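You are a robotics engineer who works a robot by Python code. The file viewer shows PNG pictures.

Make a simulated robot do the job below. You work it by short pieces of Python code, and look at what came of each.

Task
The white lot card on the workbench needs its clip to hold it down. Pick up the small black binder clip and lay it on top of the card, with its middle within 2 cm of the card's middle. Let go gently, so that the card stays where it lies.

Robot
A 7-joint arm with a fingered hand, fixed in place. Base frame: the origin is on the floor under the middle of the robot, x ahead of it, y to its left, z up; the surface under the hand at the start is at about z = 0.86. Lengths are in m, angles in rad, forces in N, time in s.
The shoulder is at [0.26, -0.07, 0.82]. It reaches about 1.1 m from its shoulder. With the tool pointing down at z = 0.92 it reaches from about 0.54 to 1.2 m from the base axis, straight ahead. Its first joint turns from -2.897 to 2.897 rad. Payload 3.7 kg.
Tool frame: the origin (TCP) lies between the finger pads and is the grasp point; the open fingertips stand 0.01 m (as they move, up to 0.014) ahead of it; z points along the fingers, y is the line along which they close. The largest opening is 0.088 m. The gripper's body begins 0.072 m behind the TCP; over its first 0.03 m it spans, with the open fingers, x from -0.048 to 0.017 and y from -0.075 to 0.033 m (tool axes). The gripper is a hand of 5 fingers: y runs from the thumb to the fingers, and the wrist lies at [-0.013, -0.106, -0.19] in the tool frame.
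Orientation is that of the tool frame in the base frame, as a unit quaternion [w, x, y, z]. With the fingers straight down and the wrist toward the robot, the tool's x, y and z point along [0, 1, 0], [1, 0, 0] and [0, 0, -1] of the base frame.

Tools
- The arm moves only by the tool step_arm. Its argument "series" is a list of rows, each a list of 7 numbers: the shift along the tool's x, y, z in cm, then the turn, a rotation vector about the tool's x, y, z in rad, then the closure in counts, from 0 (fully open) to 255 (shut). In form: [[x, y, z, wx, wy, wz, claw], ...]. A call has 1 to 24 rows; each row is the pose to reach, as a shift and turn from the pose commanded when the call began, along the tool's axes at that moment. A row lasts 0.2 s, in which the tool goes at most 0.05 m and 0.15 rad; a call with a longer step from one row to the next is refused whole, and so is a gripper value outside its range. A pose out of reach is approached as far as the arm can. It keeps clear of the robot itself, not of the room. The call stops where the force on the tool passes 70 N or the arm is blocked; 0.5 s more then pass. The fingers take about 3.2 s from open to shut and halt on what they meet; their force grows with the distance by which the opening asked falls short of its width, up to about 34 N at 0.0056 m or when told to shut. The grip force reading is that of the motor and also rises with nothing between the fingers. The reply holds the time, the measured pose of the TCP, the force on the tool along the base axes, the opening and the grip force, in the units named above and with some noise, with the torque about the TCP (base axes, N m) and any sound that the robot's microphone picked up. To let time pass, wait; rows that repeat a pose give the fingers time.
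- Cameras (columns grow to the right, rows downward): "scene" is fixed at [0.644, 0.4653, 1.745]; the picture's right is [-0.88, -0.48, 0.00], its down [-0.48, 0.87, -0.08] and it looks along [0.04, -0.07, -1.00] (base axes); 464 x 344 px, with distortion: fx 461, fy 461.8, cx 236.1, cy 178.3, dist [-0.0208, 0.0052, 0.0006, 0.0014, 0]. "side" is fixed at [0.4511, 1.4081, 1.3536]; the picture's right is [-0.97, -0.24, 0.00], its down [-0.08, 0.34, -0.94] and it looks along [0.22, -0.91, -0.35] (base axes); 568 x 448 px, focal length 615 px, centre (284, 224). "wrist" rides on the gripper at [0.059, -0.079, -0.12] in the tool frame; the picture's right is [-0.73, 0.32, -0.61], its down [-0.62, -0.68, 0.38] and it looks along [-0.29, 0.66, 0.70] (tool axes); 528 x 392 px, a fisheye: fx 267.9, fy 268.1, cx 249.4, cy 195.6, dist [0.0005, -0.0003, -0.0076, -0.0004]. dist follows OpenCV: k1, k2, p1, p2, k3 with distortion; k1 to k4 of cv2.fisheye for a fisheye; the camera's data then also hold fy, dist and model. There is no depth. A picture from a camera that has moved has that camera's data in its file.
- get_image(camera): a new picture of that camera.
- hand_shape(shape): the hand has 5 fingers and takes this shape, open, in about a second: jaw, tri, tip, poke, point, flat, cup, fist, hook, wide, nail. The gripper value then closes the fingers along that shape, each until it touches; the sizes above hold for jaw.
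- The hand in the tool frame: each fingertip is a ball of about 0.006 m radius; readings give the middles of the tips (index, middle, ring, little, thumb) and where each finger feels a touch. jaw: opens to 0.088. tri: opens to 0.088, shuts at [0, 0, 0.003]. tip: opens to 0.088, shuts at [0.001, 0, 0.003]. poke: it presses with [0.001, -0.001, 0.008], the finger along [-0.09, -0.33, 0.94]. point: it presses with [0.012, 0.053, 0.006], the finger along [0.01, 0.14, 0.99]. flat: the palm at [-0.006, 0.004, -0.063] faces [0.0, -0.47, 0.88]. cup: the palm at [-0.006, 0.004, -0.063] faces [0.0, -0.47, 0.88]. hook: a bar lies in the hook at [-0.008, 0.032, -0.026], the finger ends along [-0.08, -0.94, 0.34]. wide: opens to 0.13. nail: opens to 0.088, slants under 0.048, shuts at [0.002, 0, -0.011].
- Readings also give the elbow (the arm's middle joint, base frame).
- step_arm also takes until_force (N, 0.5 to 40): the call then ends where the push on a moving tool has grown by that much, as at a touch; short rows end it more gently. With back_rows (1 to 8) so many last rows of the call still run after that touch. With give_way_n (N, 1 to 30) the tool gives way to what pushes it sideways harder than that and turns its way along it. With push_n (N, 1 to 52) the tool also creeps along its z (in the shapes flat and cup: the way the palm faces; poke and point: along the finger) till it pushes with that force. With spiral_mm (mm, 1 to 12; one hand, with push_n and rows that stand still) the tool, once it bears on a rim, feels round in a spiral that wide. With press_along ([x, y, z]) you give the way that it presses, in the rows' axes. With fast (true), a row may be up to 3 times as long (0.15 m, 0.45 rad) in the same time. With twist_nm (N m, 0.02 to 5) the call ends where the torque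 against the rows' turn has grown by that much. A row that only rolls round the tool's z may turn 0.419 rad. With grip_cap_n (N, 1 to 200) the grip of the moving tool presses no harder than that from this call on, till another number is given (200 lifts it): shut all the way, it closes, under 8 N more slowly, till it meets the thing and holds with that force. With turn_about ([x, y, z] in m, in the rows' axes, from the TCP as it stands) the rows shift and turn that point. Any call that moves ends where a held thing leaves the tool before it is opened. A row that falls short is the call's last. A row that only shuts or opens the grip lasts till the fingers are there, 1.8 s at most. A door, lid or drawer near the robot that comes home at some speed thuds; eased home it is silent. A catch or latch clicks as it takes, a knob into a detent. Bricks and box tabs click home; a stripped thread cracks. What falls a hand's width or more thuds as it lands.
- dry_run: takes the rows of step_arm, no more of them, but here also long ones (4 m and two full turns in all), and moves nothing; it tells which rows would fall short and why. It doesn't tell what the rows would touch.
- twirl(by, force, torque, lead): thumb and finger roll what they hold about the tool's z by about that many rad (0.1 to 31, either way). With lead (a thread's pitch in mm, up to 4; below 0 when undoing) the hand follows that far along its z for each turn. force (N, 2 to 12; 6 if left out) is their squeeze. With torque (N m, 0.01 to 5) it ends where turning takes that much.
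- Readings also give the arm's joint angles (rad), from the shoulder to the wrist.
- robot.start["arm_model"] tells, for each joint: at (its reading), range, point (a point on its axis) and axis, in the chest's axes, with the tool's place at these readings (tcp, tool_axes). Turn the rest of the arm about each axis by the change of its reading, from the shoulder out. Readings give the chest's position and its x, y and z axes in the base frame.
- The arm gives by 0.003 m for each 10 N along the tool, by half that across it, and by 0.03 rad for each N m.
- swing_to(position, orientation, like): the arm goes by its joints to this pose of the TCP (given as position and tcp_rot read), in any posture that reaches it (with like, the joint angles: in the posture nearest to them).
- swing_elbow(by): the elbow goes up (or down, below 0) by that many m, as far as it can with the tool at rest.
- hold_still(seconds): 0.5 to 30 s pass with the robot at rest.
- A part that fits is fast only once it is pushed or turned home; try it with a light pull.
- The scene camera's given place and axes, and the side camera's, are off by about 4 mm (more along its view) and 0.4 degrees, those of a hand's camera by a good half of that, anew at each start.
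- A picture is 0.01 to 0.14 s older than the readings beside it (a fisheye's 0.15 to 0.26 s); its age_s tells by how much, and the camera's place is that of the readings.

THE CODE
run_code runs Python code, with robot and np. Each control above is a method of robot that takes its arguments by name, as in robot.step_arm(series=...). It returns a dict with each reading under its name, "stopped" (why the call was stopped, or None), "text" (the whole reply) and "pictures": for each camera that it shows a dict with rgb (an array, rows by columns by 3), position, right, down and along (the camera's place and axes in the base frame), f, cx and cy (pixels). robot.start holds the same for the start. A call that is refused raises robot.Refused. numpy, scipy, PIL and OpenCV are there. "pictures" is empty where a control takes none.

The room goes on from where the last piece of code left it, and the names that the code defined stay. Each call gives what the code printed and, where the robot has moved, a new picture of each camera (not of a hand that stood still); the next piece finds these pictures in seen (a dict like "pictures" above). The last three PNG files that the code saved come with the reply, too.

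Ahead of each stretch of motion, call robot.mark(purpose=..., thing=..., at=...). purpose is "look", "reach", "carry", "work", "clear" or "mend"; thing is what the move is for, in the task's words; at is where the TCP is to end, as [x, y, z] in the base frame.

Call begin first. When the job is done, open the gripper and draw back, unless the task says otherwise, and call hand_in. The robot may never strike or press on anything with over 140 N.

Request:
begin()

```text
The code runs in /workdir/runs/start0.
clock: 0.0
position: [0.5938, 0.1959, 1.068]
tcp_rot: [-0.001, 0.706, 0.708, 0.0]
wrist_force: [-0.9, -0.2, 0.0]
wrist_torque: [0.01, 0.04, -0.02]
gripper_width: 0.0876
finger_force: 0.0
shape: jaw
fingertips: [[0.0048, 0.0489, 0.0022], [-0.0091, 0.0506, 0.0033], [-0.0232, 0.0507, 0.0001], [-0.0359, 0.0484, -0.017], [-0.0006, -0.0496, 0.0013]]
joint angles: [-0.169, -0.297, 0.504, 1.977, -0.314, 0.935, 0.815]
elbow: [0.1576, -0.0692, 1.2764]
chest position: [0.2608, 0.0007, 0.82]
chest axes: [[1.0, 0.0004, -0.0007], [-0.0004, 1.0, 0.0], [0.0007, 0.0, 1.0]]
at 0 s; pictures: scene, wrist, side
```

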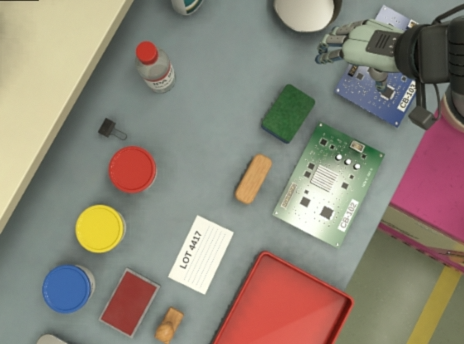

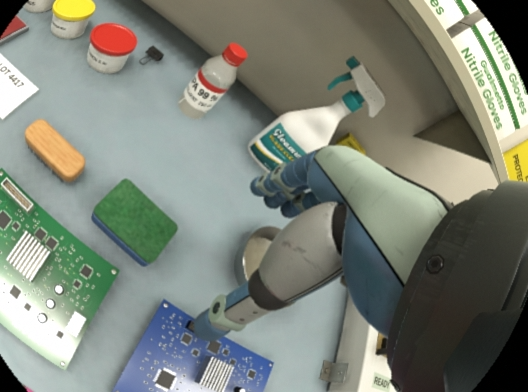

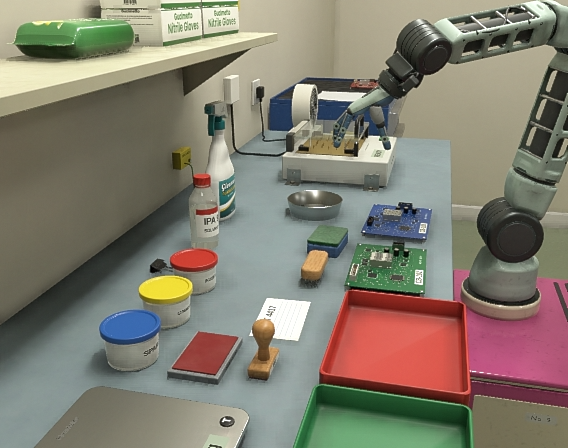

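```python
import cv2
from PIL import Image
S=robot.start
print(S.keys())
for k,p in S['pictures'].items():
    print(k,{a:(b if a!='rgb' else b.shape) for a,b in p.items()})
print(S['arm_model'])
def crop(p,box,sc,name):
    im=Image.fromarray(p['rgb']).crop(box)
    im=im.resize((im.width*sc,im.height*sc),Image.BICUBIC); im.save(name)
P=S['pictures']
crop(P['scene'],(85,105,165,195),10,'a.png')
crop(P['side'],(135,235,225,305),10,'b.png')
crop(P['wrist'],(115,25,185,85),12,'c.png')
```

```text
dict_keys(['stopped', 'text', 'clock', 'position', 'tcp_rot', 'wrist_force', 'wrist_torque', 'gripper_width', 'finger_force', 'shape', 'fingertips', 'joint angles', 'elbow', 'chest position', 'chest axes', 'pictures', 'arm_model'])
scene {'position': array([0.644 , 0.4653, 1.745 ]), 'right': array([-0.8775, -0.4796,  0.    ]), 'down': array([-0.4779,  0.8743, -0.0846]), 'along': array([ 0.0406, -0.0743, -0.9964]), 'f': 461.0, 'cx': 236.1, 'cy': 178.3, 'fy': 461.8, 'dist': array([-0.0208,  0.0052,  0.0006,  0.0014,  0.    ]), 'model': 'radial', 'age_s': 0.051, 'rgb': (344, 464, 3)}
wrist {'position': array([0.5153, 0.2547, 1.1893]), 'right': array([ 0.324 , -0.7253,  0.6074]), 'down': array([-0.6823, -0.6239, -0.3811]), 'along': array([ 0.6554, -0.2909, -0.6971]), 'f': 267.9, 'cx': 249.4, 'cy': 195.6, 'fy': 268.1, 'dist': array([ 0.0005, -0.0003, -0.0076, -0.0004]), 'model': 'fisheye', 'age_s': 0.228, 'rgb': (392, 528, 3)}
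side {'position': array([0.4511, 1.4081, 1.3536]), 'right': array([-0.9713, -0.2377,  0.    ]), 'down': array([-0.0835,  0.3414, -0.9362]), 'along': array([ 0.2225, -0.9094, -0.3515]), 'f': 615.4, 'cx': 284.0, 'cy': 224.0, 'age_s': 0.035, 'rgb': (448, 568, 3)}
{'at': [-0.16842, -0.2974, 0.5051, 1.97676, -0.31503, 0.93532, 0.81577], 'range': [[-2.86234, 2.86234], [-1.46608, 2.05949], [-2.56563, 2.56563], [0.03491, 2.56563], [-2.86234, 2.86234], [-2.00713, 2.00713], [-3.00197, 3.00197]], 'point': [[-0.0005, -0.07, -0.1595], [-0.0006, -0.07, 0.0005], [-0.0411, -0.0769, 0.1343], [-0.1045, -0.0671, 0.4571], [0.0022, 0.0189, 0.4794], [0.2264, 0.1839, 0.4396], [0.2686, 0.1839, 0.3837]], 'axis': [[0.0007, 0.0, -1.0], [-0.1677, 0.9858, -0.0001], [-0.2896, -0.0491, 0.9559], [-0.6027, 0.7852, -0.1422], [0.7975, 0.5865, -0.1414], [-0.5816, 0.685, -0.4388], [0.6024, 0.0003, -0.7982]], 'slides': [False, False, False, False, False, False, False], 'tcp': [0.3325, 0.1965, 0.2499], 'tool_axes': [[-0.0005, 1.0, 0.0], [1.0, 0.0005, 0.0008], [0.0008, 0.0, -1.0]]}
at 0 s; pictures: a.png, b.png, c.png
```

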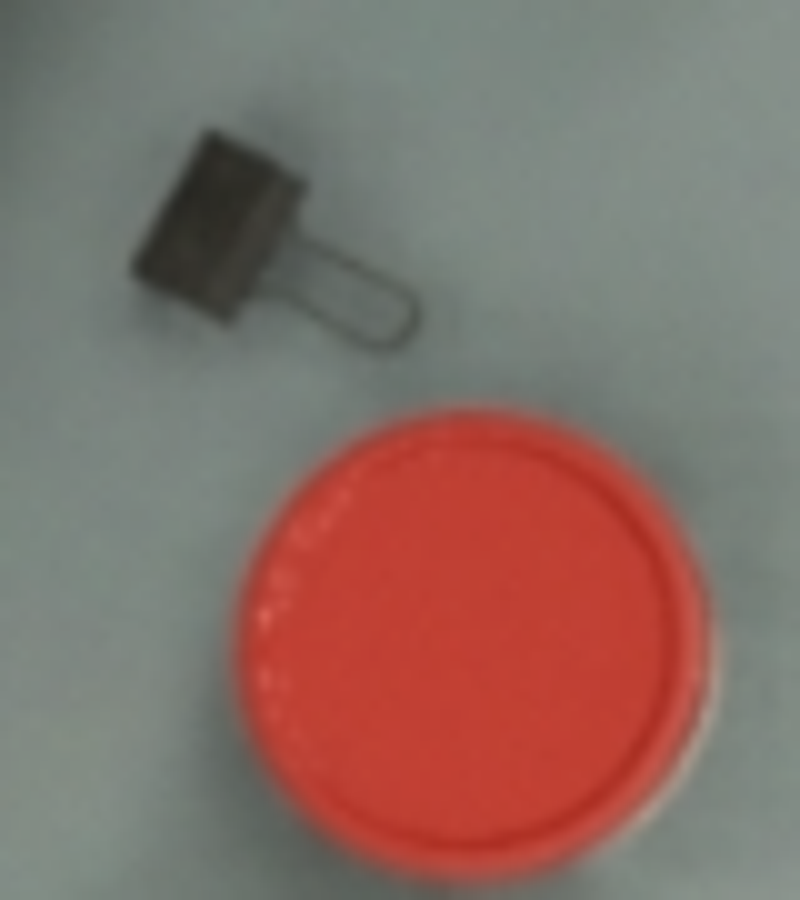

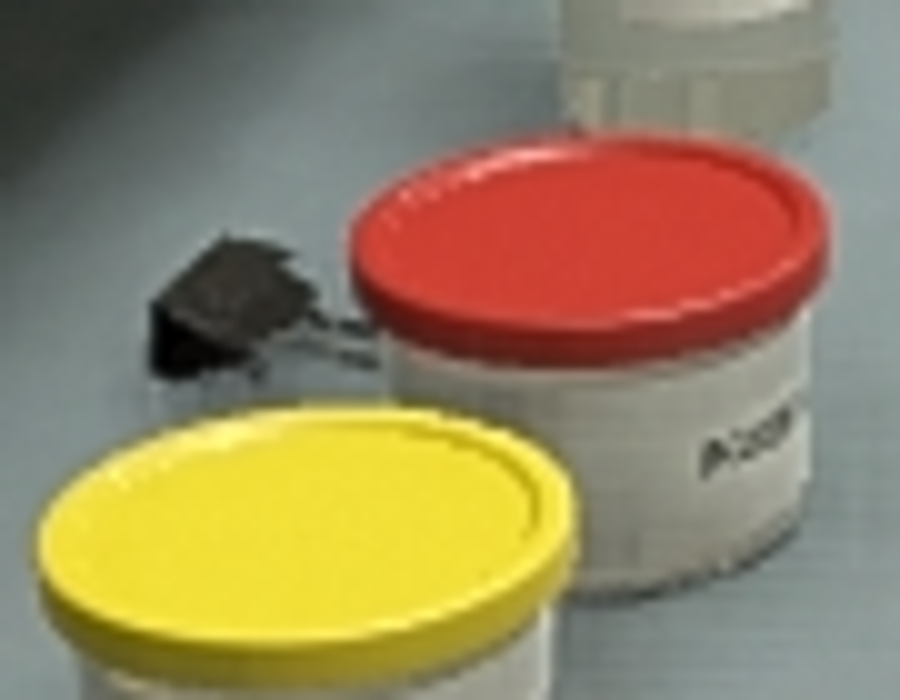

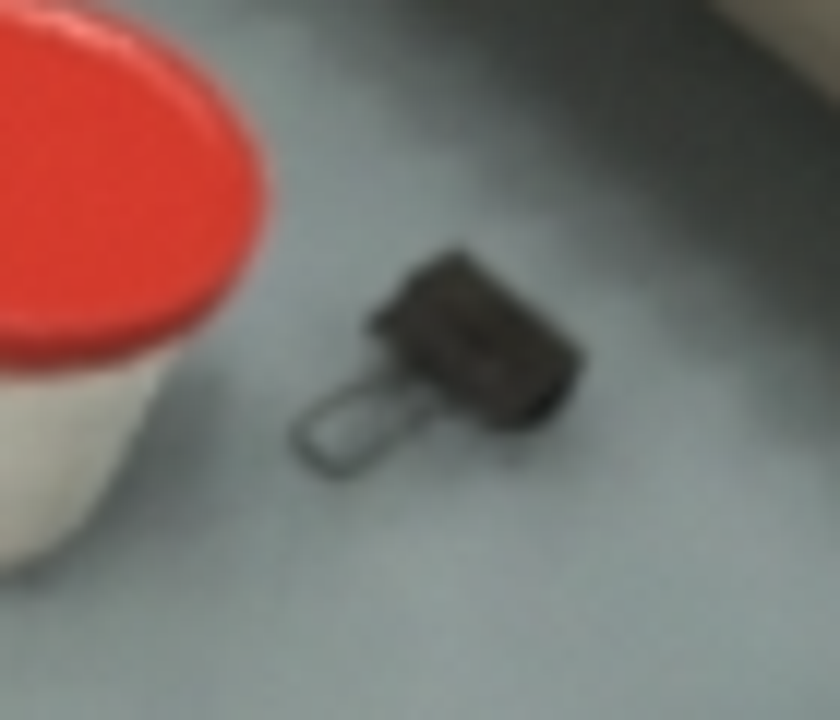

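```python
def Kof(p): return np.array([[p['f'],0,p['cx']],[0,p.get('fy',p['f']),p['cy']],[0,0,1.]])
def ray(p,u,v):
    K=Kof(p); pt=np.array([[[u,v]]],float)
    if p.get('model')=='fisheye': n=cv2.fisheye.undistortPoints(pt,K,np.array(p['dist']))[0,0]
    elif 'dist' in p: n=cv2.undistortPoints(pt,K,np.array(p['dist']))[0,0]
    else: n=np.array([(u-p['cx'])/p['f'],(v-p['cy'])/p['f']])
    d=n[0]*p['right']+n[1]*p['down']+p['along']
    return np.array(p['position']),d/np.linalg.norm(d)
def onz(p,u,v,z):
    o,d=ray(p,u,v); return o+d*(z-o[2])/d[2]
def tri(*obs):
    A=np.zeros((3,3));b=np.zeros(3);rs=[]
    for p,u,v in obs:
        o,d=ray(p,u,v);M=np.eye(3)-np.outer(d,d);A+=M;b+=M@o;rs.append((o,M))
    x=np.linalg.solve(A,b)
    return x.round(4),[round(float(np.linalg.norm(M@(x-o))),4) for o,M in rs]
def proj(p,X):
    X=np.atleast_2d(X).astype(float); R=np.array([p['right'],p['down'],p['along']]); c=(X-p['position'])@R.T
    K=Kof(p)
    if p.get('model')=='fisheye': return cv2.fisheye.projectPoints(c[None],np.zeros(3),np.zeros(3),K,np.array(p['dist']))[0][0]
    return cv2.projectPoints(c,np.zeros(3),np.zeros(3),K,np.array(p.get('dist',np.zeros(5)),float))[0][:,0]
np.set_printoptions(precision=4,suppress=True)
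sc,sd,wr=P['scene'],P['side'],P['wrist']
a=lambda x,y:(sc,85+x/10-.5,105+y/10-.5)
b=lambda x,y:(sd,135+x/10-.5,235+y/10-.5)
c=lambda x,y:(wr,115+x/12-.5,25+y/12-.5)
print('back top -y',tri(a(210,128),b(225,235),c(587,355)))
print('back top +y',tri(a(130,268),b(150,303),c(455,245)))
print('front -y',tri(a(308,183),c(515,432)))
print('front +y',tri(a(228,325),c(365,325)))
print('loop end',tri(a(408,338),c(305,462)))
print('red lid',tri(a(472,642),b(590,235),(wr,112.5,38)))
for q in [(210,128),(130,268),(308,183),(228,325),(408,338)]: print(q,onz(*a(*q),0.87))
crop(sc,(155,200,250,305),9,'a.png')
crop(sd,(235,285,325,355),10,'b.png')
crop(sd,(0,0,568,448),2,'c.png')
```

```text
back top -y (array([0.9491, 0.4163, 0.8773]), [0.006, 0.0044, 0.0025])
back top +y (array([0.9495, 0.4476, 0.8771]), [0.0055, 0.004, 0.0023])
front -y (array([0.9388, 0.4174, 0.8606]), [0.0002, 0.0002])
front +y (array([0.9381, 0.4502, 0.8592]), [0.0016, 0.0016])
loop end (array([0.9078, 0.4351, 0.8536]), [0.0012, 0.0012])
red lid (array([0.8472, 0.4774, 0.9131]), [0.0056, 0.0037, 0.0033])
(210, 128) [0.9579 0.4175 0.87  ]
(130, 268) [0.9577 0.4486 0.87  ]
(308, 183) [0.9358 0.4177 0.87  ]
(228, 325) [0.9355 0.4491 0.87  ]
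(408, 338) [0.9037 0.4346 0.87  ]
at 0 s; pictures: a.png, b.png, c.png
```

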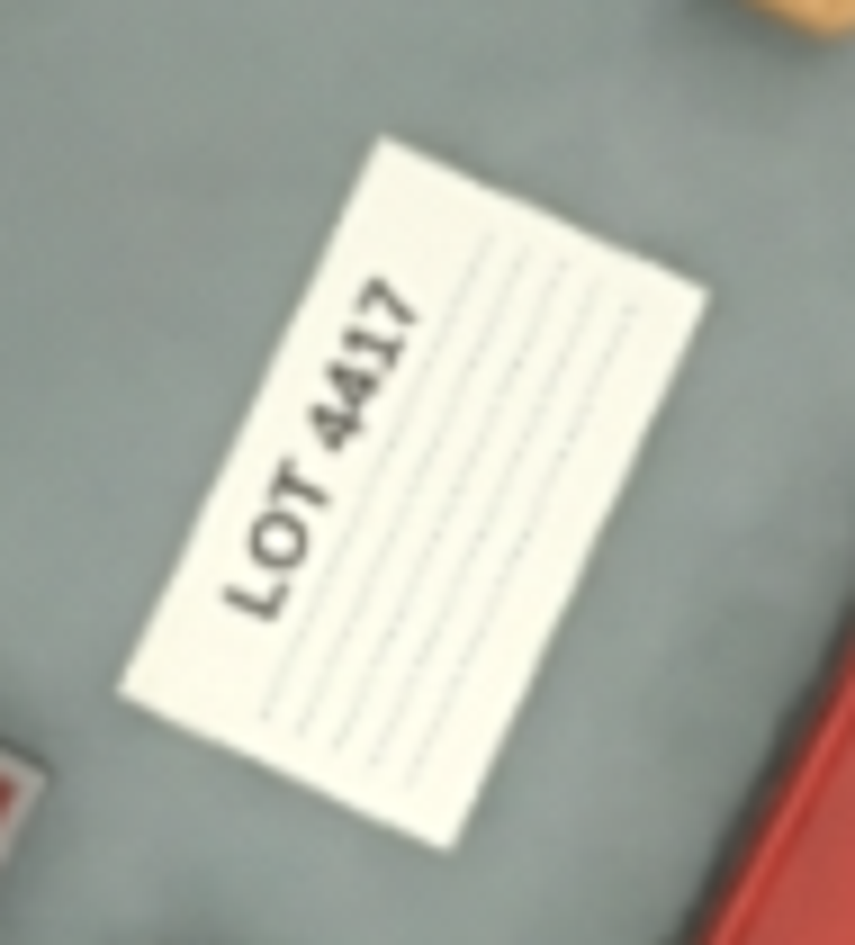

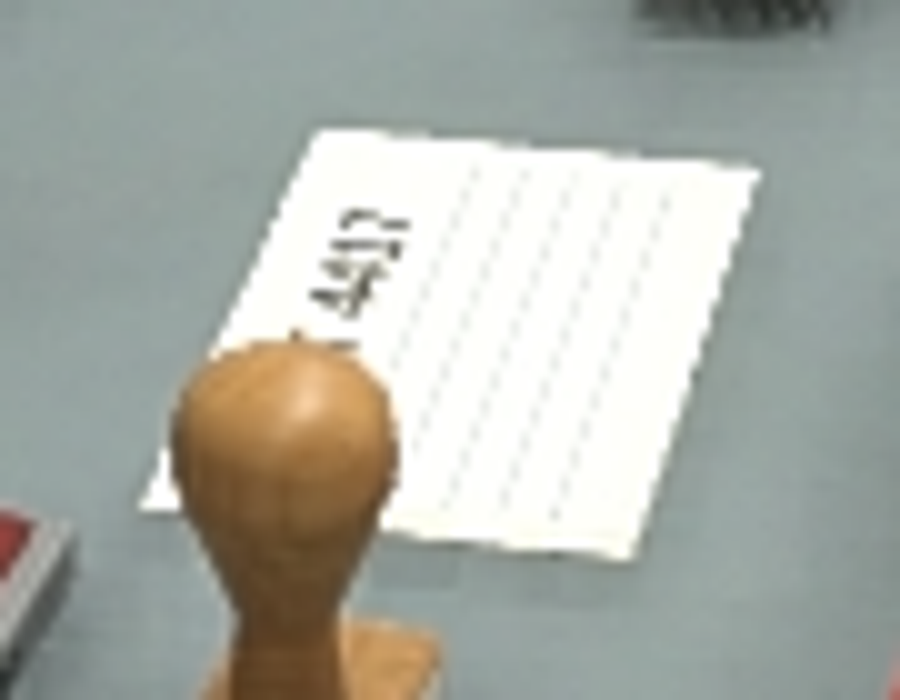

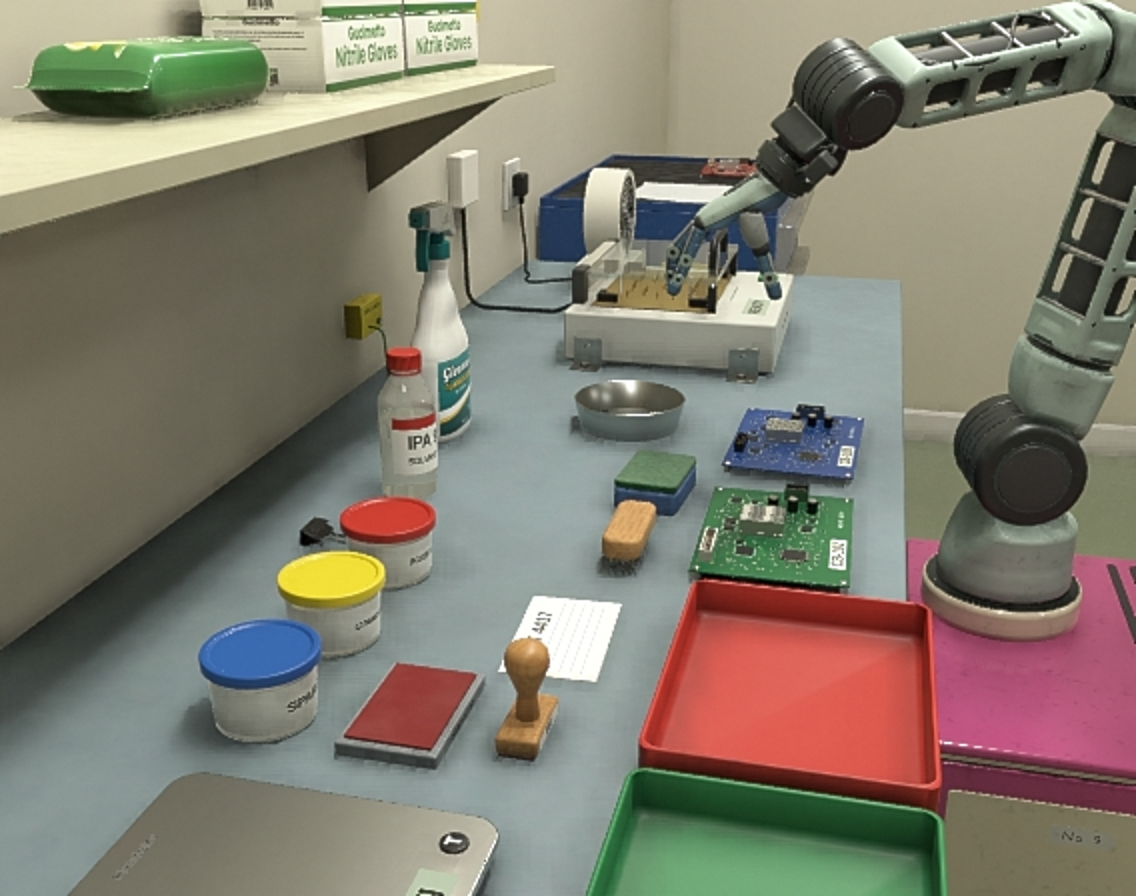

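```python
a2=lambda x,y:(sc,155+x/9-.5,200+y/9-.5)
b2=lambda x,y:(sd,235+x/10-.5,285+y/10-.5)
cs=[((381,132),(316,127)),((712,289),(763,170)),((450,855),(634,560)),((114,690),(137,509))]
for u,v in cs: print(tri(a2(*u),b2(*v)),onz(*a2(*u),.86),onz(*b2(*v),.86))
print('wr corner',onz(wr,38.5,89,.86))
print('cap',tri((sc,147,51),(sd,201.5,176),(wr,237,50)))
print('bottle base',onz(sd,204,245,.86),onz(wr,194,105,.86))
print('stamp',tri((sc,165,333),(sd,263,326)))
print('yellow',tri((sc,100,228),(sd,165,286)))
# shelf edge: line along y
for u,v in [(133,0),(0,235)]:
    for z in (1.2,1.25,1.28,1.3): print('shelf scene',z,onz(sc,u,v,z))
for u,v in [(0,99),(277,33),(0,116),(277,40),(184,95),(184,69),(250,49)]:
    o,d=ray(sd,u,v)
    print((u,v),[ (o+d*(x-o[0])/d[0]) for x in (0.84,0.86,0.88,1.05)])
print('wall',onz(sd,0,325,.86),onz(sd,180,192,.86))
# tips
from scipy.spatial.transform import Rotation as Rot
def Rq(q): return Rot.from_quat([q[1],q[2],q[3],q[0]])
R0=Rq(S['tcp_rot']); tips=R0.apply(S['fingertips'])+S['position']
for k in P: print(k,proj(P[k],tips))
def overlay(p,X,box,s,name,col=(255,0,0)):
    im=np.array(Image.fromarray(p['rgb']).crop(box).resize(((box[2]-box[0])*s,(box[3]-box[1])*s),Image.BICUBIC))
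    for u,v in proj(p,X): cv2.circle(im,(int((u+.5-box[0])*s),int((v+.5-box[1])*s)),3,col,-1)
    Image.fromarray(im).save(name)
overlay(sc,tips,(300,0,464,140),6,'a.png');overlay(sd,tips,(310,10,470,170),6,'b.png');overlay(wr,tips,(0,0,528,392),2,'c.png')
```

```text
(array([0.7096, 0.4949, 0.8631]), [0.0033, 0.0033]) [0.7131 0.4957 0.86  ] [0.7079 0.489  0.86  ]
(array([0.6321, 0.4903, 0.8619]), [0.0033, 0.0033]) [0.6354 0.491  0.86  ] [0.6295 0.4861 0.86  ]
(array([0.6248, 0.6198, 0.8631]), [0.0024, 0.0024]) [0.6271 0.6209 0.86  ] [0.6236 0.6144 0.86  ]
(array([0.7025, 0.6237, 0.8634]), [0.003, 0.003]) [0.7057 0.6251 0.86  ] [0.7011 0.6181 0.86  ]
wr corner [0.7094 0.4965 0.86  ]
cap (array([0.897 , 0.2976, 1.0109]), [0.0055, 0.0044, 0.0029])
bottle base [0.8964 0.2922 0.86  ] [0.9084 0.2974 0.86  ]
stamp (array([0.6555, 0.699 , 0.9282]), [0.0013, 0.0013])
yellow (array([0.8464, 0.5978, 0.9181]), [0.0023, 0.0023])
shelf scene 1.2 [0.8836 0.2924 1.2   ]
shelf scene 1.25 [0.8616 0.3082 1.25  ]
shelf scene 1.28 [0.8484 0.3177 1.28  ]
shelf scene 1.3 [0.8396 0.3241 1.3   ]
shelf scene 1.2 [0.8791 0.6175 1.2   ]
shelf scene 1.25 [0.8576 0.6035 1.25  ]
shelf scene 1.28 [0.8446 0.5951 1.28  ]
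shelf scene 1.3 [0.836  0.5895 1.3   ]
(0, 99) [array([0.84  , 0.9166, 1.2624]), array([0.86  , 0.8914, 1.2577]), array([0.88  , 0.8661, 1.253 ]), array([1.05  , 0.6513, 1.2131])]
(277, 33) [array([ 0.84  , -0.1097,  1.2623]), array([ 0.86  , -0.1878,  1.2576]), array([ 0.88  , -0.2658,  1.2529]), array([ 1.05  , -0.9293,  1.213 ])]
(0, 116) [array([0.84  , 0.9203, 1.2474]), array([0.86  , 0.8953, 1.2419]), array([0.88  , 0.8702, 1.2365]), array([1.05 , 0.657, 1.19 ])]
(277, 40) [array([ 0.84  , -0.1095,  1.2459]), array([ 0.86  , -0.1875,  1.2404]), array([ 0.88  , -0.2656,  1.2348]), array([ 1.05  , -0.9289,  1.1878])]
(184, 95) [array([0.84  , 0.4869, 1.2018]), array([0.86  , 0.4396, 1.194 ]), array([0.88  , 0.3922, 1.1862]), array([ 1.05  , -0.0105,  1.1199])]
(184, 69) [array([0.84  , 0.481 , 1.2415]), array([0.86  , 0.4334, 1.2357]), array([0.88  , 0.3857, 1.23  ]), array([ 1.05  , -0.0195,  1.181 ])]
(250, 49) [array([0.84 , 0.12 , 1.243]), array([0.86  , 0.0537, 1.2373]), array([ 0.88  , -0.0125,  1.2316]), array([ 1.05  , -0.5756,  1.1833])]
wall [1.0931 0.6814 0.86  ] [ 1.0884 -0.0377  0.86  ]
scene [[320.7403  63.7256]
 [323.8434  55.6208]
 [328.4779  46.9053]
 [336.1025  36.0514]
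 [380.5807  90.9978]]
wrist [[257.0349 186.6037]
 [270.7056 197.9621]
 [287.1771 208.2399]
 [315.553  212.9415]
 [205.449  324.5143]]
side [[333.9979 145.3666]
 [334.2552 144.3253]
 [335.3499 141.2726]
 [337.6618 131.8512]
 [383.4461 146.9407]]
at 0 s; pictures: a.png, b.png, c.png
```

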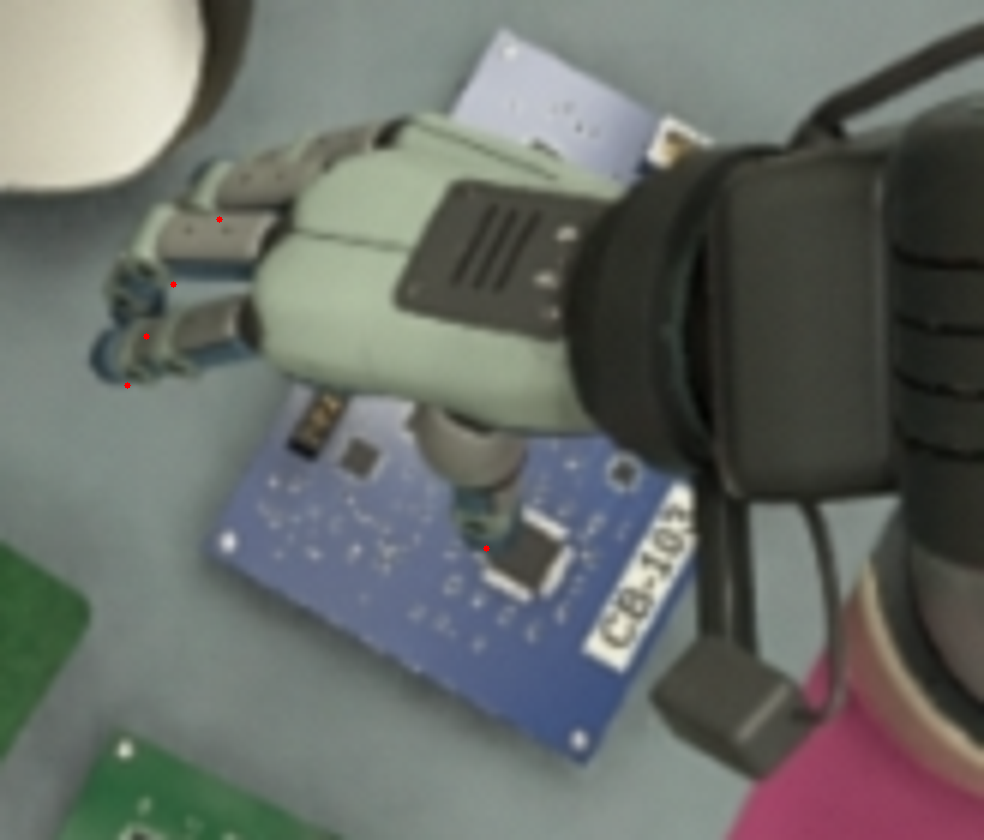

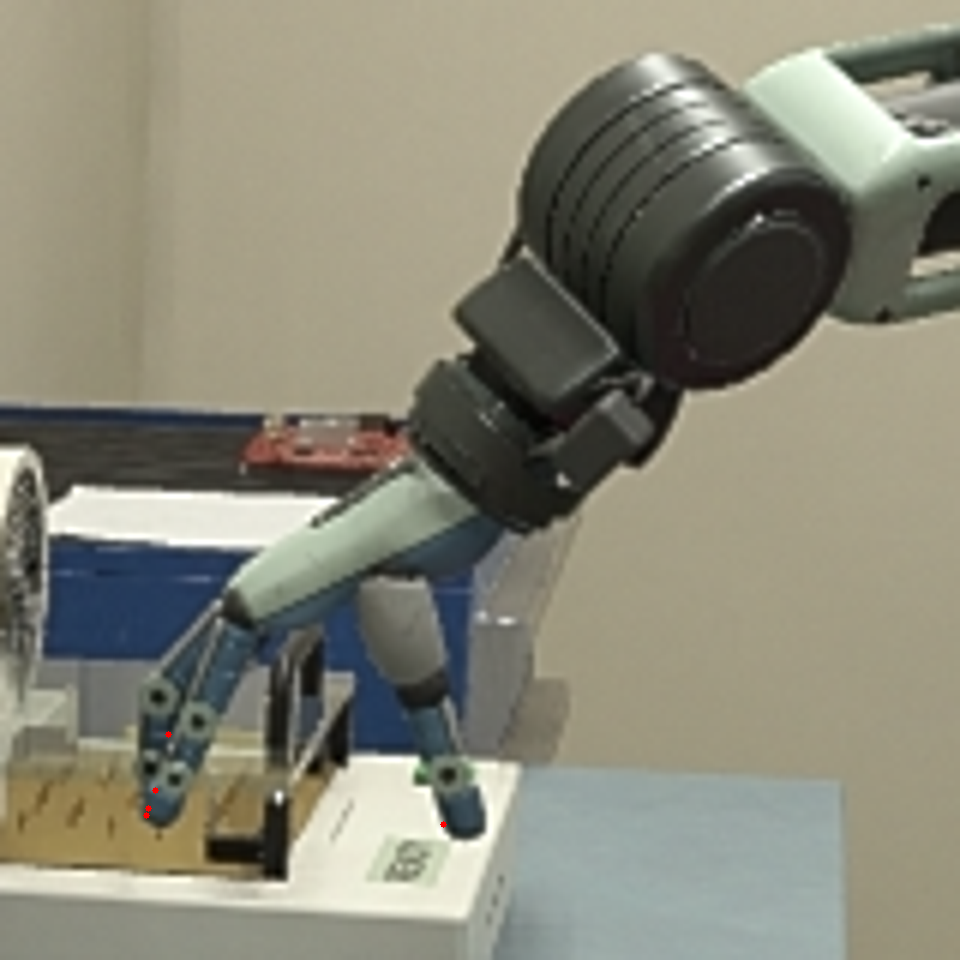

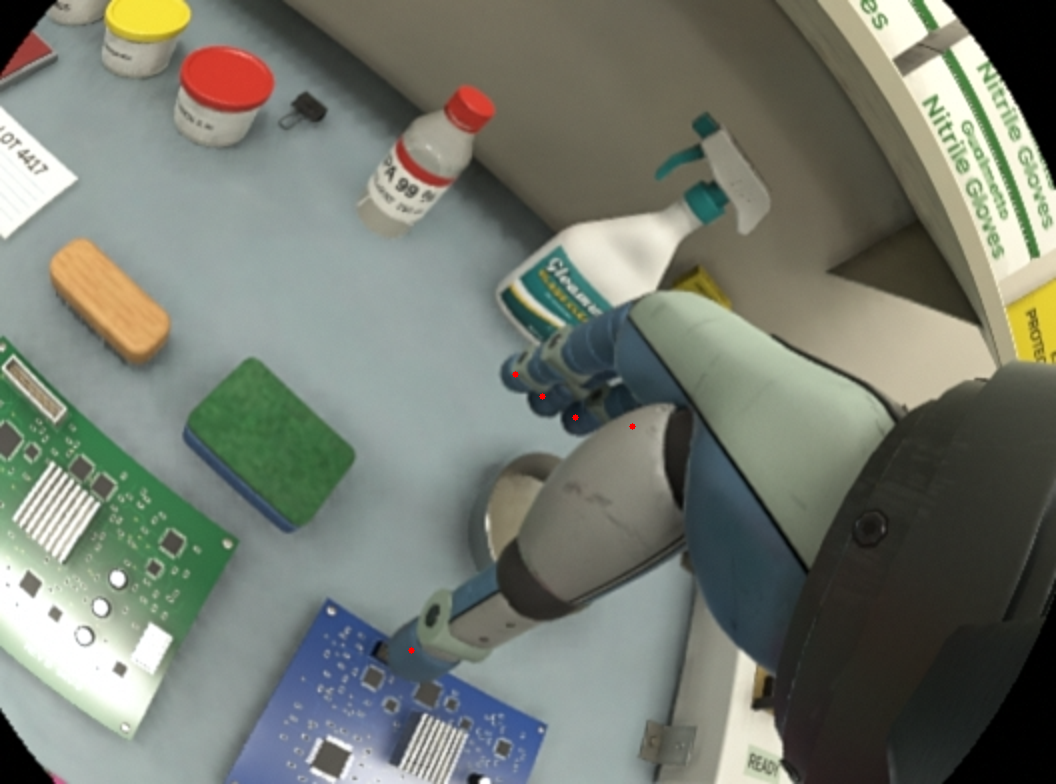

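```python
def avg(cam,n=6):
    ps=[robot.get_image(camera=cam)['pictures'][cam] for _ in range(n)]
    p=dict(ps[-1]); p['rgb']=np.mean([q['rgb'] for q in ps],0).round().astype(np.uint8); return p
sc,sd,wr=avg('scene'),avg('side'),avg('wrist')
def cropg(p,box,s,name,g=0.6):
    im=(255*(p['rgb']/255.)**g).astype(np.uint8)
    Image.fromarray(im).crop(box).resize(((box[2]-box[0])*s,(box[3]-box[1])*s),Image.LANCZOS).save(name)
cropg(sd,(142,250,182,282),24,'a.png')
cropg(sd,(175,90,255,260),6,'b.png',0.9)
cropg(sc,(120,0,220,100),9,'c.png',0.9)
p0=np.array(S['position'])
def Ryaw(deg,tx=0,ty=0):
    base=Rot.from_matrix(np.array([[0,1,0],[1,0,0],[0,0,-1.]]).T)
    return Rot.from_euler('z',deg,degrees=True)*base*Rot.from_euler('x',tx,degrees=True)*Rot.from_euler('y',ty,degrees=True)
def row(pc,Rc,p,R,g): return list(Rc.inv().apply(np.array(p)-pc)*100)+list((Rc.inv()*R).as_rotvec())+[g]
for yaw in (90,-90,0):
    r=robot.dry_run(series=[row(p0,R0,[0.8,0.43,1.03],Ryaw(yaw*.7),0),row(p0,R0,[0.945,0.433,0.95],Ryaw(yaw),0),row(p0,R0,[0.945,0.433,0.87],Ryaw(yaw),0)])
    print(yaw,r)
```

```text
90 {'stopped': None, 'text': 'every row is in reach\nfingertips at the last pose, as now bent (base frame): [[0.94, 0.481, 0.869], [0.954, 0.482, 0.868], [0.968, 0.482, 0.871], [0.981, 0.48, 0.887], [0.945, 0.382, 0.87]]', 'every row is in reach': '', 'fingertips at the last pose, as now bent (base frame)': [[0.94, 0.481, 0.869], [0.954, 0.482, 0.868], [0.968, 0.482, 0.871], [0.981, 0.48, 0.887], [0.945, 0.382, 0.87]], 'pictures': {}}
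-90 {'stopped': None, 'text': 'would fall short: row 2, 3 (row 2: joint 6 at its end (1 is at the shoulder); short by 0.131 m and 0.367 rad; no clear posture reaches the last pose from here)\nfingertips at the last pose, as now bent (base frame): [[0.95, 0.383, 0.869], [0.936, 0.382, 0.868], [0.922, 0.383, 0.871], [0.909, 0.385, 0.887], [0.945, 0.482, 0.87]]', 'would fall short': 'row 2, 3 (row 2: joint 6 at its end (1 is at the shoulder); short by 0.131 m and 0.367 rad; no clear posture reaches the last pose from here)', 'fingertips at the last pose, as now bent (base frame)': [[0.95, 0.383, 0.869], [0.936, 0.382, 0.868], [0.922, 0.383, 0.871], [0.909, 0.385, 0.887], [0.945, 0.482, 0.87]], 'pictures': {}}
0 {'stopped': None, 'text': 'every row is in reach\nfingertips at the last pose, as now bent (base frame): [[0.994, 0.437, 0.869], [0.995, 0.423, 0.868], [0.995, 0.409, 0.871], [0.993, 0.396, 0.887], [0.895, 0.433, 0.87]]', 'every row is in reach': '', 'fingertips at the last pose, as now bent (base frame)': [[0.994, 0.437, 0.869], [0.995, 0.423, 0.868], [0.995, 0.409, 0.871], [0.993, 0.396, 0.887], [0.895, 0.433, 0.87]], 'pictures': {}}
at 0 s; pictures: scene, wrist, side, a.png, b.png, c.png
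```

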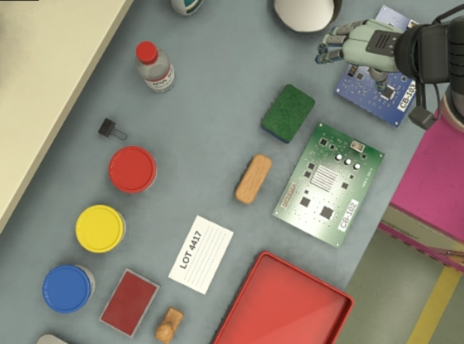

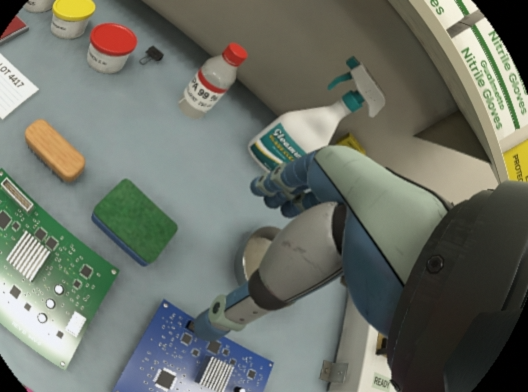

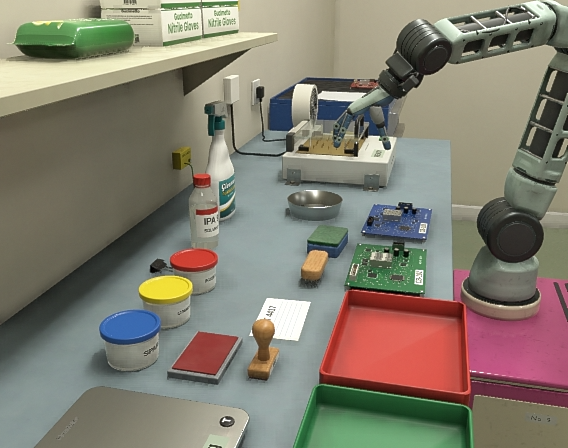

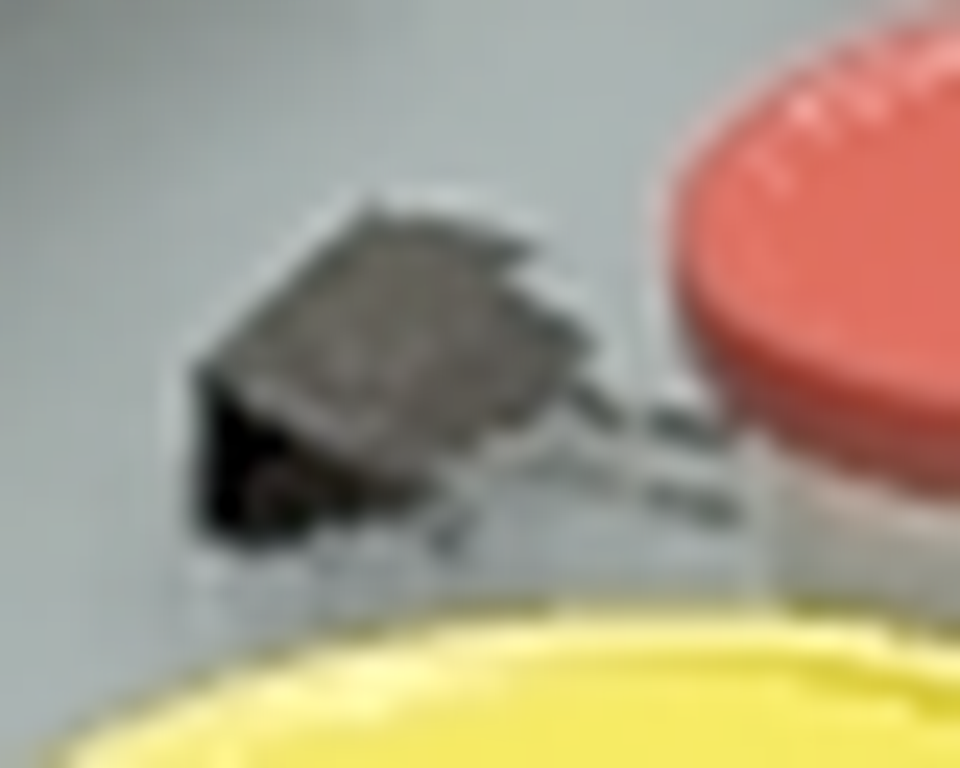

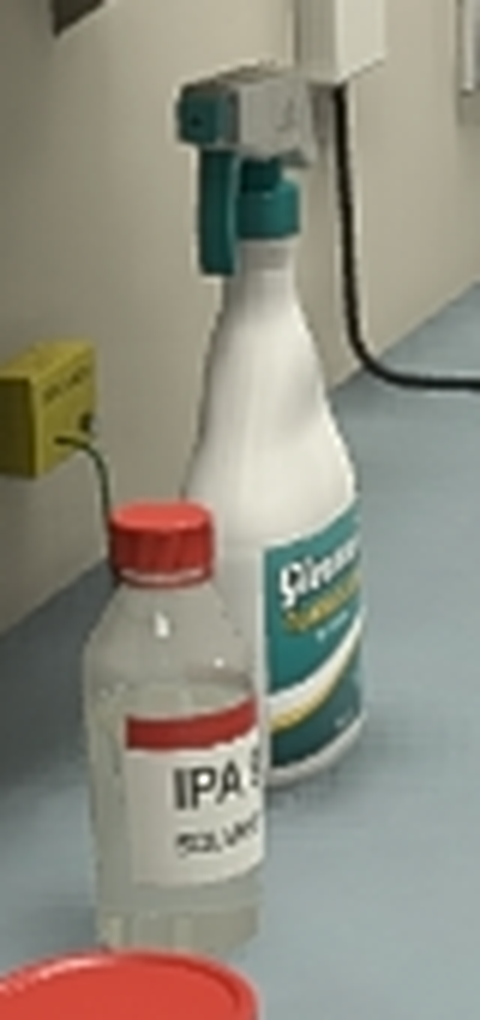

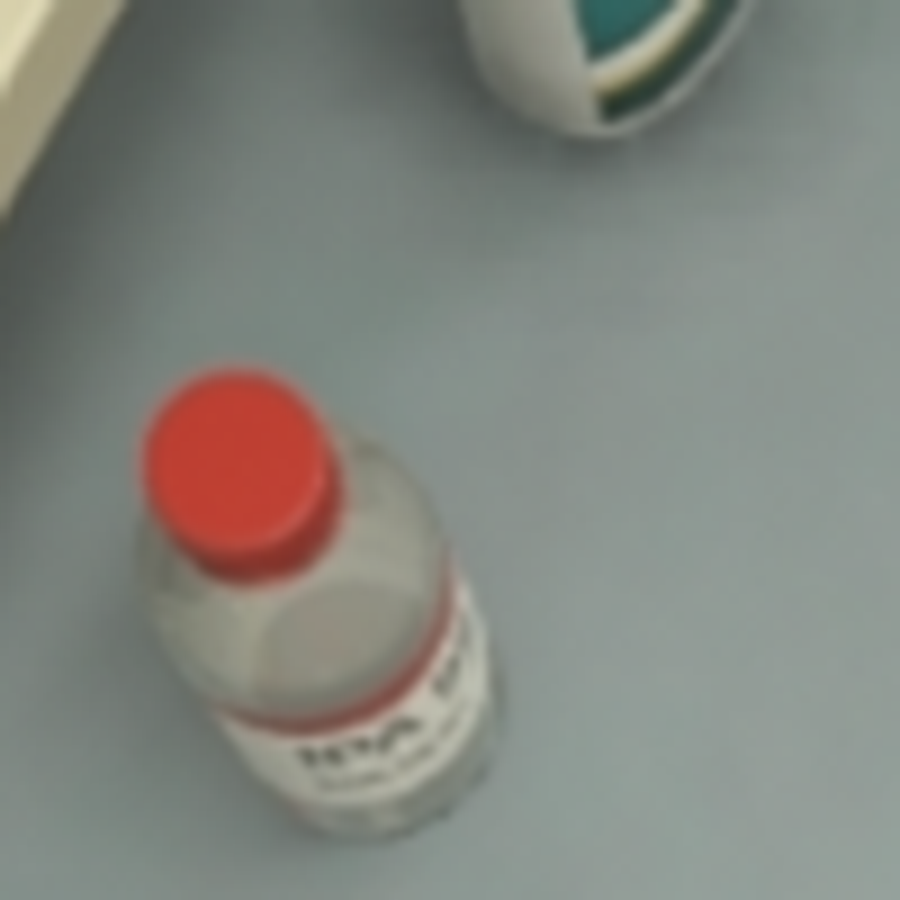

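```python
from scipy.optimize import least_squares
def adj(p,x):
    q=dict(p); R=Rot.from_rotvec(x[3:6]); q['position']=p['position']+x[:3]
    for k in('right','down','along'): q[k]=R.apply(p[k])
    return q
pts=[]  # list of (obs list[(cam,u,v)], known)
f=lambda n,t:(n,t[1],t[2])
for i,(u,v) in enumerate(cs):
    o=[f(0,a2(*u)),f(1,b2(*v))]
    if i==0:o.append((2,38.3,88.7))
    if i==1:o.append((2,2.2,118.7))
    pts.append((o,'table'))
pts.append(([f(0,a(210,128)),f(1,b(225,235)),f(2,c(587,355))],None))
pts.append(([f(0,a(130,268)),f(1,b(150,303)),f(2,c(455,245))],None))
pts.append(([f(0,a(470,641)),f(1,b(590,232)),(2,113,38)],None))
pts.append(([(0,120+235/9-.5,460/9-.5),(1,175+160/6-.5,90+517/6-.5),(2,237.5,50.5)],None))
pts.append(([(1,310+463/6-.5,10+818/6-.5),(2,205,324.5)],tips[4]))
pts.append(([(1,310+160/6-.5,10+808/6-.5),(2,257.5,186.5)],tips[0]))
cams=[sc,sd,wr]
X0=np.array([tri(*[(cams[n],u,v) for n,u,v in o])[0] for o,_ in pts])
def res(x):
    cc=[adj(cams[i],x[6*i:6*i+6]) for i in range(3)]; X=x[18:].reshape(-1,3); r=[]
    for i,s in enumerate((1,1,.55)): r+=list(x[6*i:6*i+3]/(.003*s))+list(x[6*i+3:6*i+6]/(.005*s))
    for (o,k),Xi in zip(pts,X):
        for n,u,v in o: r+=list((proj(cc[n],Xi)[0]-[u,v])/.6)
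        if isinstance(k,str): r.append((Xi[2]-.8605)/.005)
        elif k is not None: r+=list((Xi-k)/.001)
    return np.array(r)
sol=least_squares(res,np.r_[np.zeros(18),X0.ravel()],x_scale=.01)
print(sol.cost,sol.x[:18].reshape(3,6));print(sol.x[18:].reshape(-1,3))
camx=sol.x[:18].reshape(3,6); scA,sdA,wrA=[adj(cams[i],camx[i]) for i in range(3)]
tool=lambda X:R0.inv().apply(np.array(X)-p0)
print('cam body',tool(tri((scA,421.2,116.2),(sdA,409.5,82.8))[0]))
for uv in [(650,692),(700,640),(810,712),(760,778)]:
    print(tool(onz(scA,300+uv[0]/6-.5,uv[1]/6-.5,1.2)))
for uv in [(548,450),(610,392),(650,432),(580,485)]:
    o,d=ray(sdA,310+uv[0]/6-.5,10+uv[1]/6-.5); print(tool(o+d*(0.26-o[1])/d[1]))
print('spray nozzle',tri((sdA,175+195/6,90+118/6),(wrA,351,60)))
AM=S['arm_model']; ch=np.array(S['chest position'])
def fk(q):
    R=Rot.identity(); t=np.zeros(3); Ps=[];As=[]
    for i in range(7):
        p=np.array(AM['point'][i]);ax=np.array(AM['axis'][i]);Ps.append(R.apply(p)+t+ch);As.append(R.apply(ax))
        Ri=Rot.from_rotvec(ax/np.linalg.norm(ax)*(q[i]-AM['at'][i])); t=t+R.apply(p-Ri.apply(p)); R=R*Ri
    return R.apply(AM['tcp'])+t+ch,R*Rot.from_matrix(np.array(AM['tool_axes']).T),np.array(Ps),np.array(As)
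def ik(p,R,q0):
    def r(q):
        a,b,_,_=fk(q); return np.r_[(a-p)*10,(b*R.inv()).as_rotvec()*3,(q-q0)*.02]
    return least_squares(r,q0).x
for yaw,tx,ty in [(90,0,0),(90,5,0),(85,6,0),(90,6,10),(90,6,-10),(90,8,15)]:
    q=np.array(AM['at'])
    for s in np.linspace(.1,1,10): q=ik(p0+(np.array([.945,.433,.97])-p0)*s,Ryaw(yaw*s,tx*s,ty*s),q)
    R=Ryaw(yaw,tx,ty);q=ik(np.array([.945,.433,.872]),R,q)
    _,_,Ps,As=fk(q); print(yaw,tx,ty,q,'elbow',Ps[3],'wrist',Ps[5],'ax5',As[4],'ax6',As[5],'cam',R.apply([.062,-.087,-.13])+[.945,.433,.872])
```

```text
7.708342934465351 [[-0.001   0.0004 -0.0043  0.002   0.0029 -0.0055]
 [-0.0002  0.0017 -0.0003  0.0013  0.0018  0.005 ]
 [-0.0006  0.0002  0.001   0.0006 -0.0008  0.    ]]
[[0.7096 0.4978 0.8609]
 [0.6329 0.4932 0.8607]
 [0.6251 0.6224 0.8614]
 [0.7027 0.6261 0.861 ]
 [0.9501 0.4183 0.8747]
 [0.9505 0.4496 0.8744]
 [0.8483 0.4794 0.9112]
 [0.8996 0.2988 1.0085]
 [0.5438 0.1952 1.0667]
 [0.6434 0.2005 1.0659]]
cam body [ 0.0605 -0.0893 -0.1314]
[ 0.0668 -0.0748 -0.1318]
[ 0.0526 -0.0789 -0.1318]
[ 0.0552 -0.1047 -0.1318]
[ 0.0719 -0.1018 -0.1318]
[ 0.0645 -0.0738 -0.1282]
[ 0.0646 -0.091  -0.1459]
[ 0.0646 -0.1036 -0.1345]
[ 0.0645 -0.084  -0.1182]
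spray nozzle (array([0.9291, 0.1707, 1.1181]), [0.001, 0.001])
90 0 0 [-0.2491  0.9647  0.7177  0.8418 -0.0544  1.0699 -0.9625] elbow [0.6422 0.0563 1.0605] wrist [0.9576 0.3271 1.0618] ax5 [ 0.7199  0.6893 -0.0819] ax6 [-0.5715  0.6555  0.4937] cam [0.883 0.346 1.002]
90 5 0 [-0.3043  0.9806  0.6732  0.7616 -0.108   1.1604 -0.9229] elbow [0.6393 0.0772 1.0531] wrist [0.9576 0.344  1.0703] ax5 [ 0.7312  0.6807 -0.0451] ax6 [-0.6036  0.6763  0.4224] cam [0.883  0.3577 1.0091]
85 6 0 [-0.3012  0.9634  0.6747  0.7959 -0.1526  1.1185 -0.8195] elbow [0.6358 0.0749 1.0601] wrist [0.9501 0.3467 1.0718] ax5 [ 0.7203  0.6911 -0.0585] ax6 [-0.6254  0.6836  0.3763] cam [0.8769 0.3657 1.0104]
90 6 10 [-0.3931  1.1024  0.587   0.4625  0.0066  1.4338 -0.878 ] elbow [0.6502 0.1176 1.0002] wrist [0.9904 0.347  1.0668] ax5 [0.7978 0.5984 0.0731] ax6 [-0.5487  0.6705  0.4995] cam [0.9065 0.361  1.0191]
90 6 -10 [-0.2581  0.9106  0.7279  0.9376 -0.2526  0.9692 -0.9193] elbow [0.6276 0.0566 1.0821] wrist [0.9244 0.3474 1.0711] ax5 [ 0.6719  0.7321 -0.1121] ax6 [-0.6803  0.6699  0.2974] cam [0.8614 0.3587 0.9977]
90 8 15 [-0.467   1.2154  0.5355  0.1905  0.0438  1.6338 -0.8267] elbow [0.6521 0.1523 0.9493] wrist [0.9999 0.3492 1.0636] ax5 [0.8289 0.5263 0.1895] ax6 [-0.5403  0.6654  0.5151] cam [0.9188 0.3666 1.0243]
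at 0 s; pictures: none, as the robot has not moved
```

```python
from scipy.spatial.transform import Slerp
def bez(C,s):
    C=[np.array(c,float) for c in C]
    while len(C)>1: C=[C[i]*(1-s)+C[i+1]*s for i in range(len(C)-1)]
    return C[0]
ease=lambda t:3*t*t-2*t**3
def dcyl(X,c,r,top):
    dr=np.hypot(X[0]-c[0],X[1]-c[1])-r; dz=X[2]-top
    return np.hypot(max(dr,0),max(dz,0))+min(max(dr,dz),0)
def dshelf(X):
    dx=.853-X[0];dz=1.238-X[2]; return np.hypot(max(dx,0),max(dz,0))+min(max(dx,dz),0)
OBS={'cap':lambda X:dcyl(X,(.90,.299),.018,1.01),'bottle':lambda X:dcyl(X,(.90,.299),.03,.98),'spray':lambda X:dcyl(X,(.925,.12),.06,1.135),
 'tub':lambda X:dcyl(X,(.848,.479),.044,.913),'ytub':lambda X:dcyl(X,(.847,.6),.044,.915),'stamp':lambda X:dcyl(X,(.656,.70),.03,.945),'shelf':dshelf}
def clear(q):
    p,R,Ps,As=fk(q); B={}
    for n,(c,r) in {'idx':([.003,.035,.002],.008),'thumb':([0,-.035,.002],.008),'oth':([-.03,.045,-.01],.015),'palm':([-.012,-.02,-.08],.04),'cam':([.062,-.089,-.132],.022),'flange':([-.013,-.06,-.13],.048)}.items(): B[n]=(R.apply(c)+p,r)
    B['wrist']=(Ps[5],.065)
    for i,s in enumerate(np.linspace(.05,.35,13)): B['fore%d'%i]=(Ps[5]-As[4]*s,.04)
    return {k:min((round(float(fn(c)-r),3),n) for n,(c,r) in B.items()) for k,fn in OBS.items()}
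def check(path,q):
    w={}
    for p,R,g in path:
        q=ik(p,R,np.array(q))
        for k,v in clear(q).items(): w[k]=min(w.get(k,(9,'')),v)
    return w,q
N=19; pre=np.array([.941,.434,.925])
path=[]
for i in range(1,N+1):
    s=ease(i/N)
    path.append((bez([p0,[.66,.35,.99],[.77,.43,.945],[.89,.434,.955],pre],s),Ryaw(89*s,4*s),round(95*min(1,s*1.3))))
print(check(path,S['joint angles']))
rows=[row(p0,R0,*w) for w in path]
print(np.linalg.norm(np.diff(np.array(rows)[:,:3],axis=0),axis=1).max(),np.linalg.norm(np.diff(np.array(rows)[:,3:6],axis=0),axis=1).max())
print(robot.dry_run(series=rows)['text'])
```

```text
({'cap': (0.04, 'flange'), 'bottle': (0.054, 'palm'), 'spray': (0.034, 'fore5'), 'tub': (0.018, 'idx'), 'ytub': (0.094, 'idx'), 'stamp': (0.271, 'idx'), 'shelf': (0.033, 'wrist')}, array([-0.2556,  1.025 ,  0.9947,  0.6676, -0.4081,  1.27  , -0.7845]))
4.024358566439487 0.12264336604066872
every row is in reach
fingertips at the last pose, as now bent (base frame): [[0.937, 0.482, 0.921], [0.951, 0.483, 0.92], [0.965, 0.483, 0.923], [0.978, 0.482, 0.939], [0.94, 0.384, 0.929]]
at 0 s; pictures: scene, wrist, side
```

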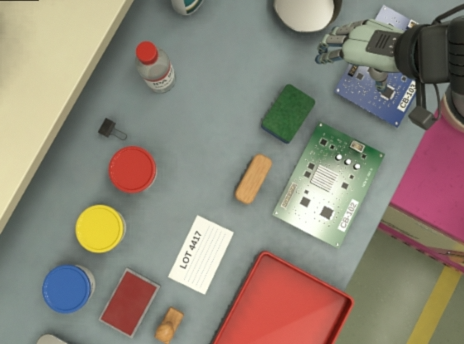

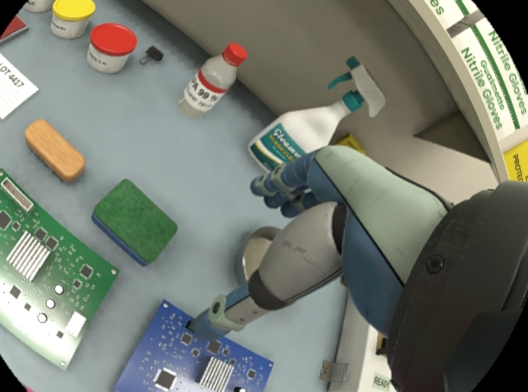

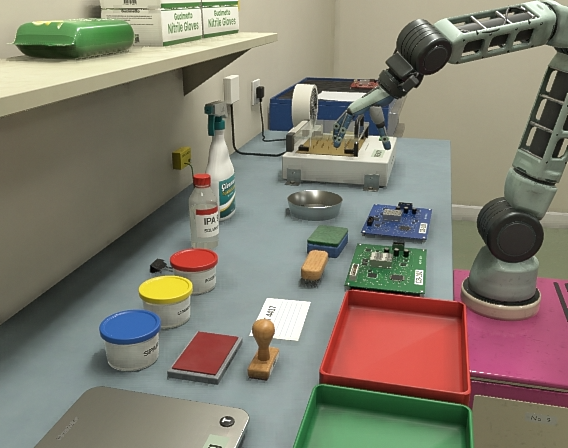

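```python
robot.mark(purpose="reach",thing="small black binder clip",at=[0.943,0.434,0.871])
r=robot.hand_shape(shape="tip"); print(r['text'])
r=robot.step_arm(series=rows); print(r['text'])
pc,Rc=path[-1][0],path[-1][1]
print(clear(r['joint angles']))
```

```text
clock: 0.9
position: [0.5935, 0.1959, 1.0676]
tcp_rot: [-0.001, 0.707, 0.708, 0.0]
wrist_force: [-0.5, -0.5, 0.5]
wrist_torque: [-0.01, -0.01, -0.03]
gripper_width: 0.088
finger_force: 0.0
shape: tip
fingertips: [[0.0002, 0.049, 0.0015], [-0.0085, -0.0025, -0.0352], [-0.0211, -0.0053, -0.0424], [-0.0322, -0.0071, -0.046], [-0.0006, -0.0496, 0.0013]]
joint angles: [-0.169, -0.298, 0.504, 1.977, -0.314, 0.935, 0.813]
elbow: [0.1576, -0.0692, 1.2764]
chest position: [0.2608, 0.0006, 0.82]
chest axes: [[1.0, 0.0, -0.0007], [0.0, 1.0, 0.0], [0.0007, 0.0, 1.0]]
clock: 4.6
position: [0.9079, 0.4324, 0.9375]
tcp_rot: [-0.002, 0.114, 0.993, -0.031]
wrist_force: [-0.2, 0.1, -0.2]
wrist_torque: [0.0, -0.01, -0.01]
gripper_width: 0.0569
finger_force: 0.1
shape: tip
fingertips: [[0.0009, 0.0341, 0.0038], [-0.0076, -0.0037, -0.0386], [-0.0209, -0.0059, -0.0459], [-0.0311, -0.0067, -0.0517], [0.0001, -0.0334, 0.0029]]
joint angles: [-0.178, 0.874, 0.946, 0.956, -0.401, 1.051, -0.511]
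elbow: [0.6225, 0.0328, 1.1026]
joints allow a turn about the tool's z of: [2.269, -0.698]
the upper arm leant on something, up to 57 N
chest position: [0.2608, 0.0008, 0.82]
chest axes: [[1.0, -0.0001, -0.0008], [0.0001, 1.0, -0.0003], [0.0008, 0.0003, 1.0]]
stops so far: 1
stopped in row 16: the arm was blocked (upper arm on something outside); the commanded pose is now the measured one
{'cap': (0.041, 'flange'), 'bottle': (0.057, 'palm'), 'spray': (0.057, 'fore4'), 'tub': (0.024, 'idx'), 'ytub': (0.098, 'idx'), 'stamp': (0.309, 'idx'), 'shelf': (0.037, 'wrist')}
at 5 s; pictures: scene, wrist, side
```

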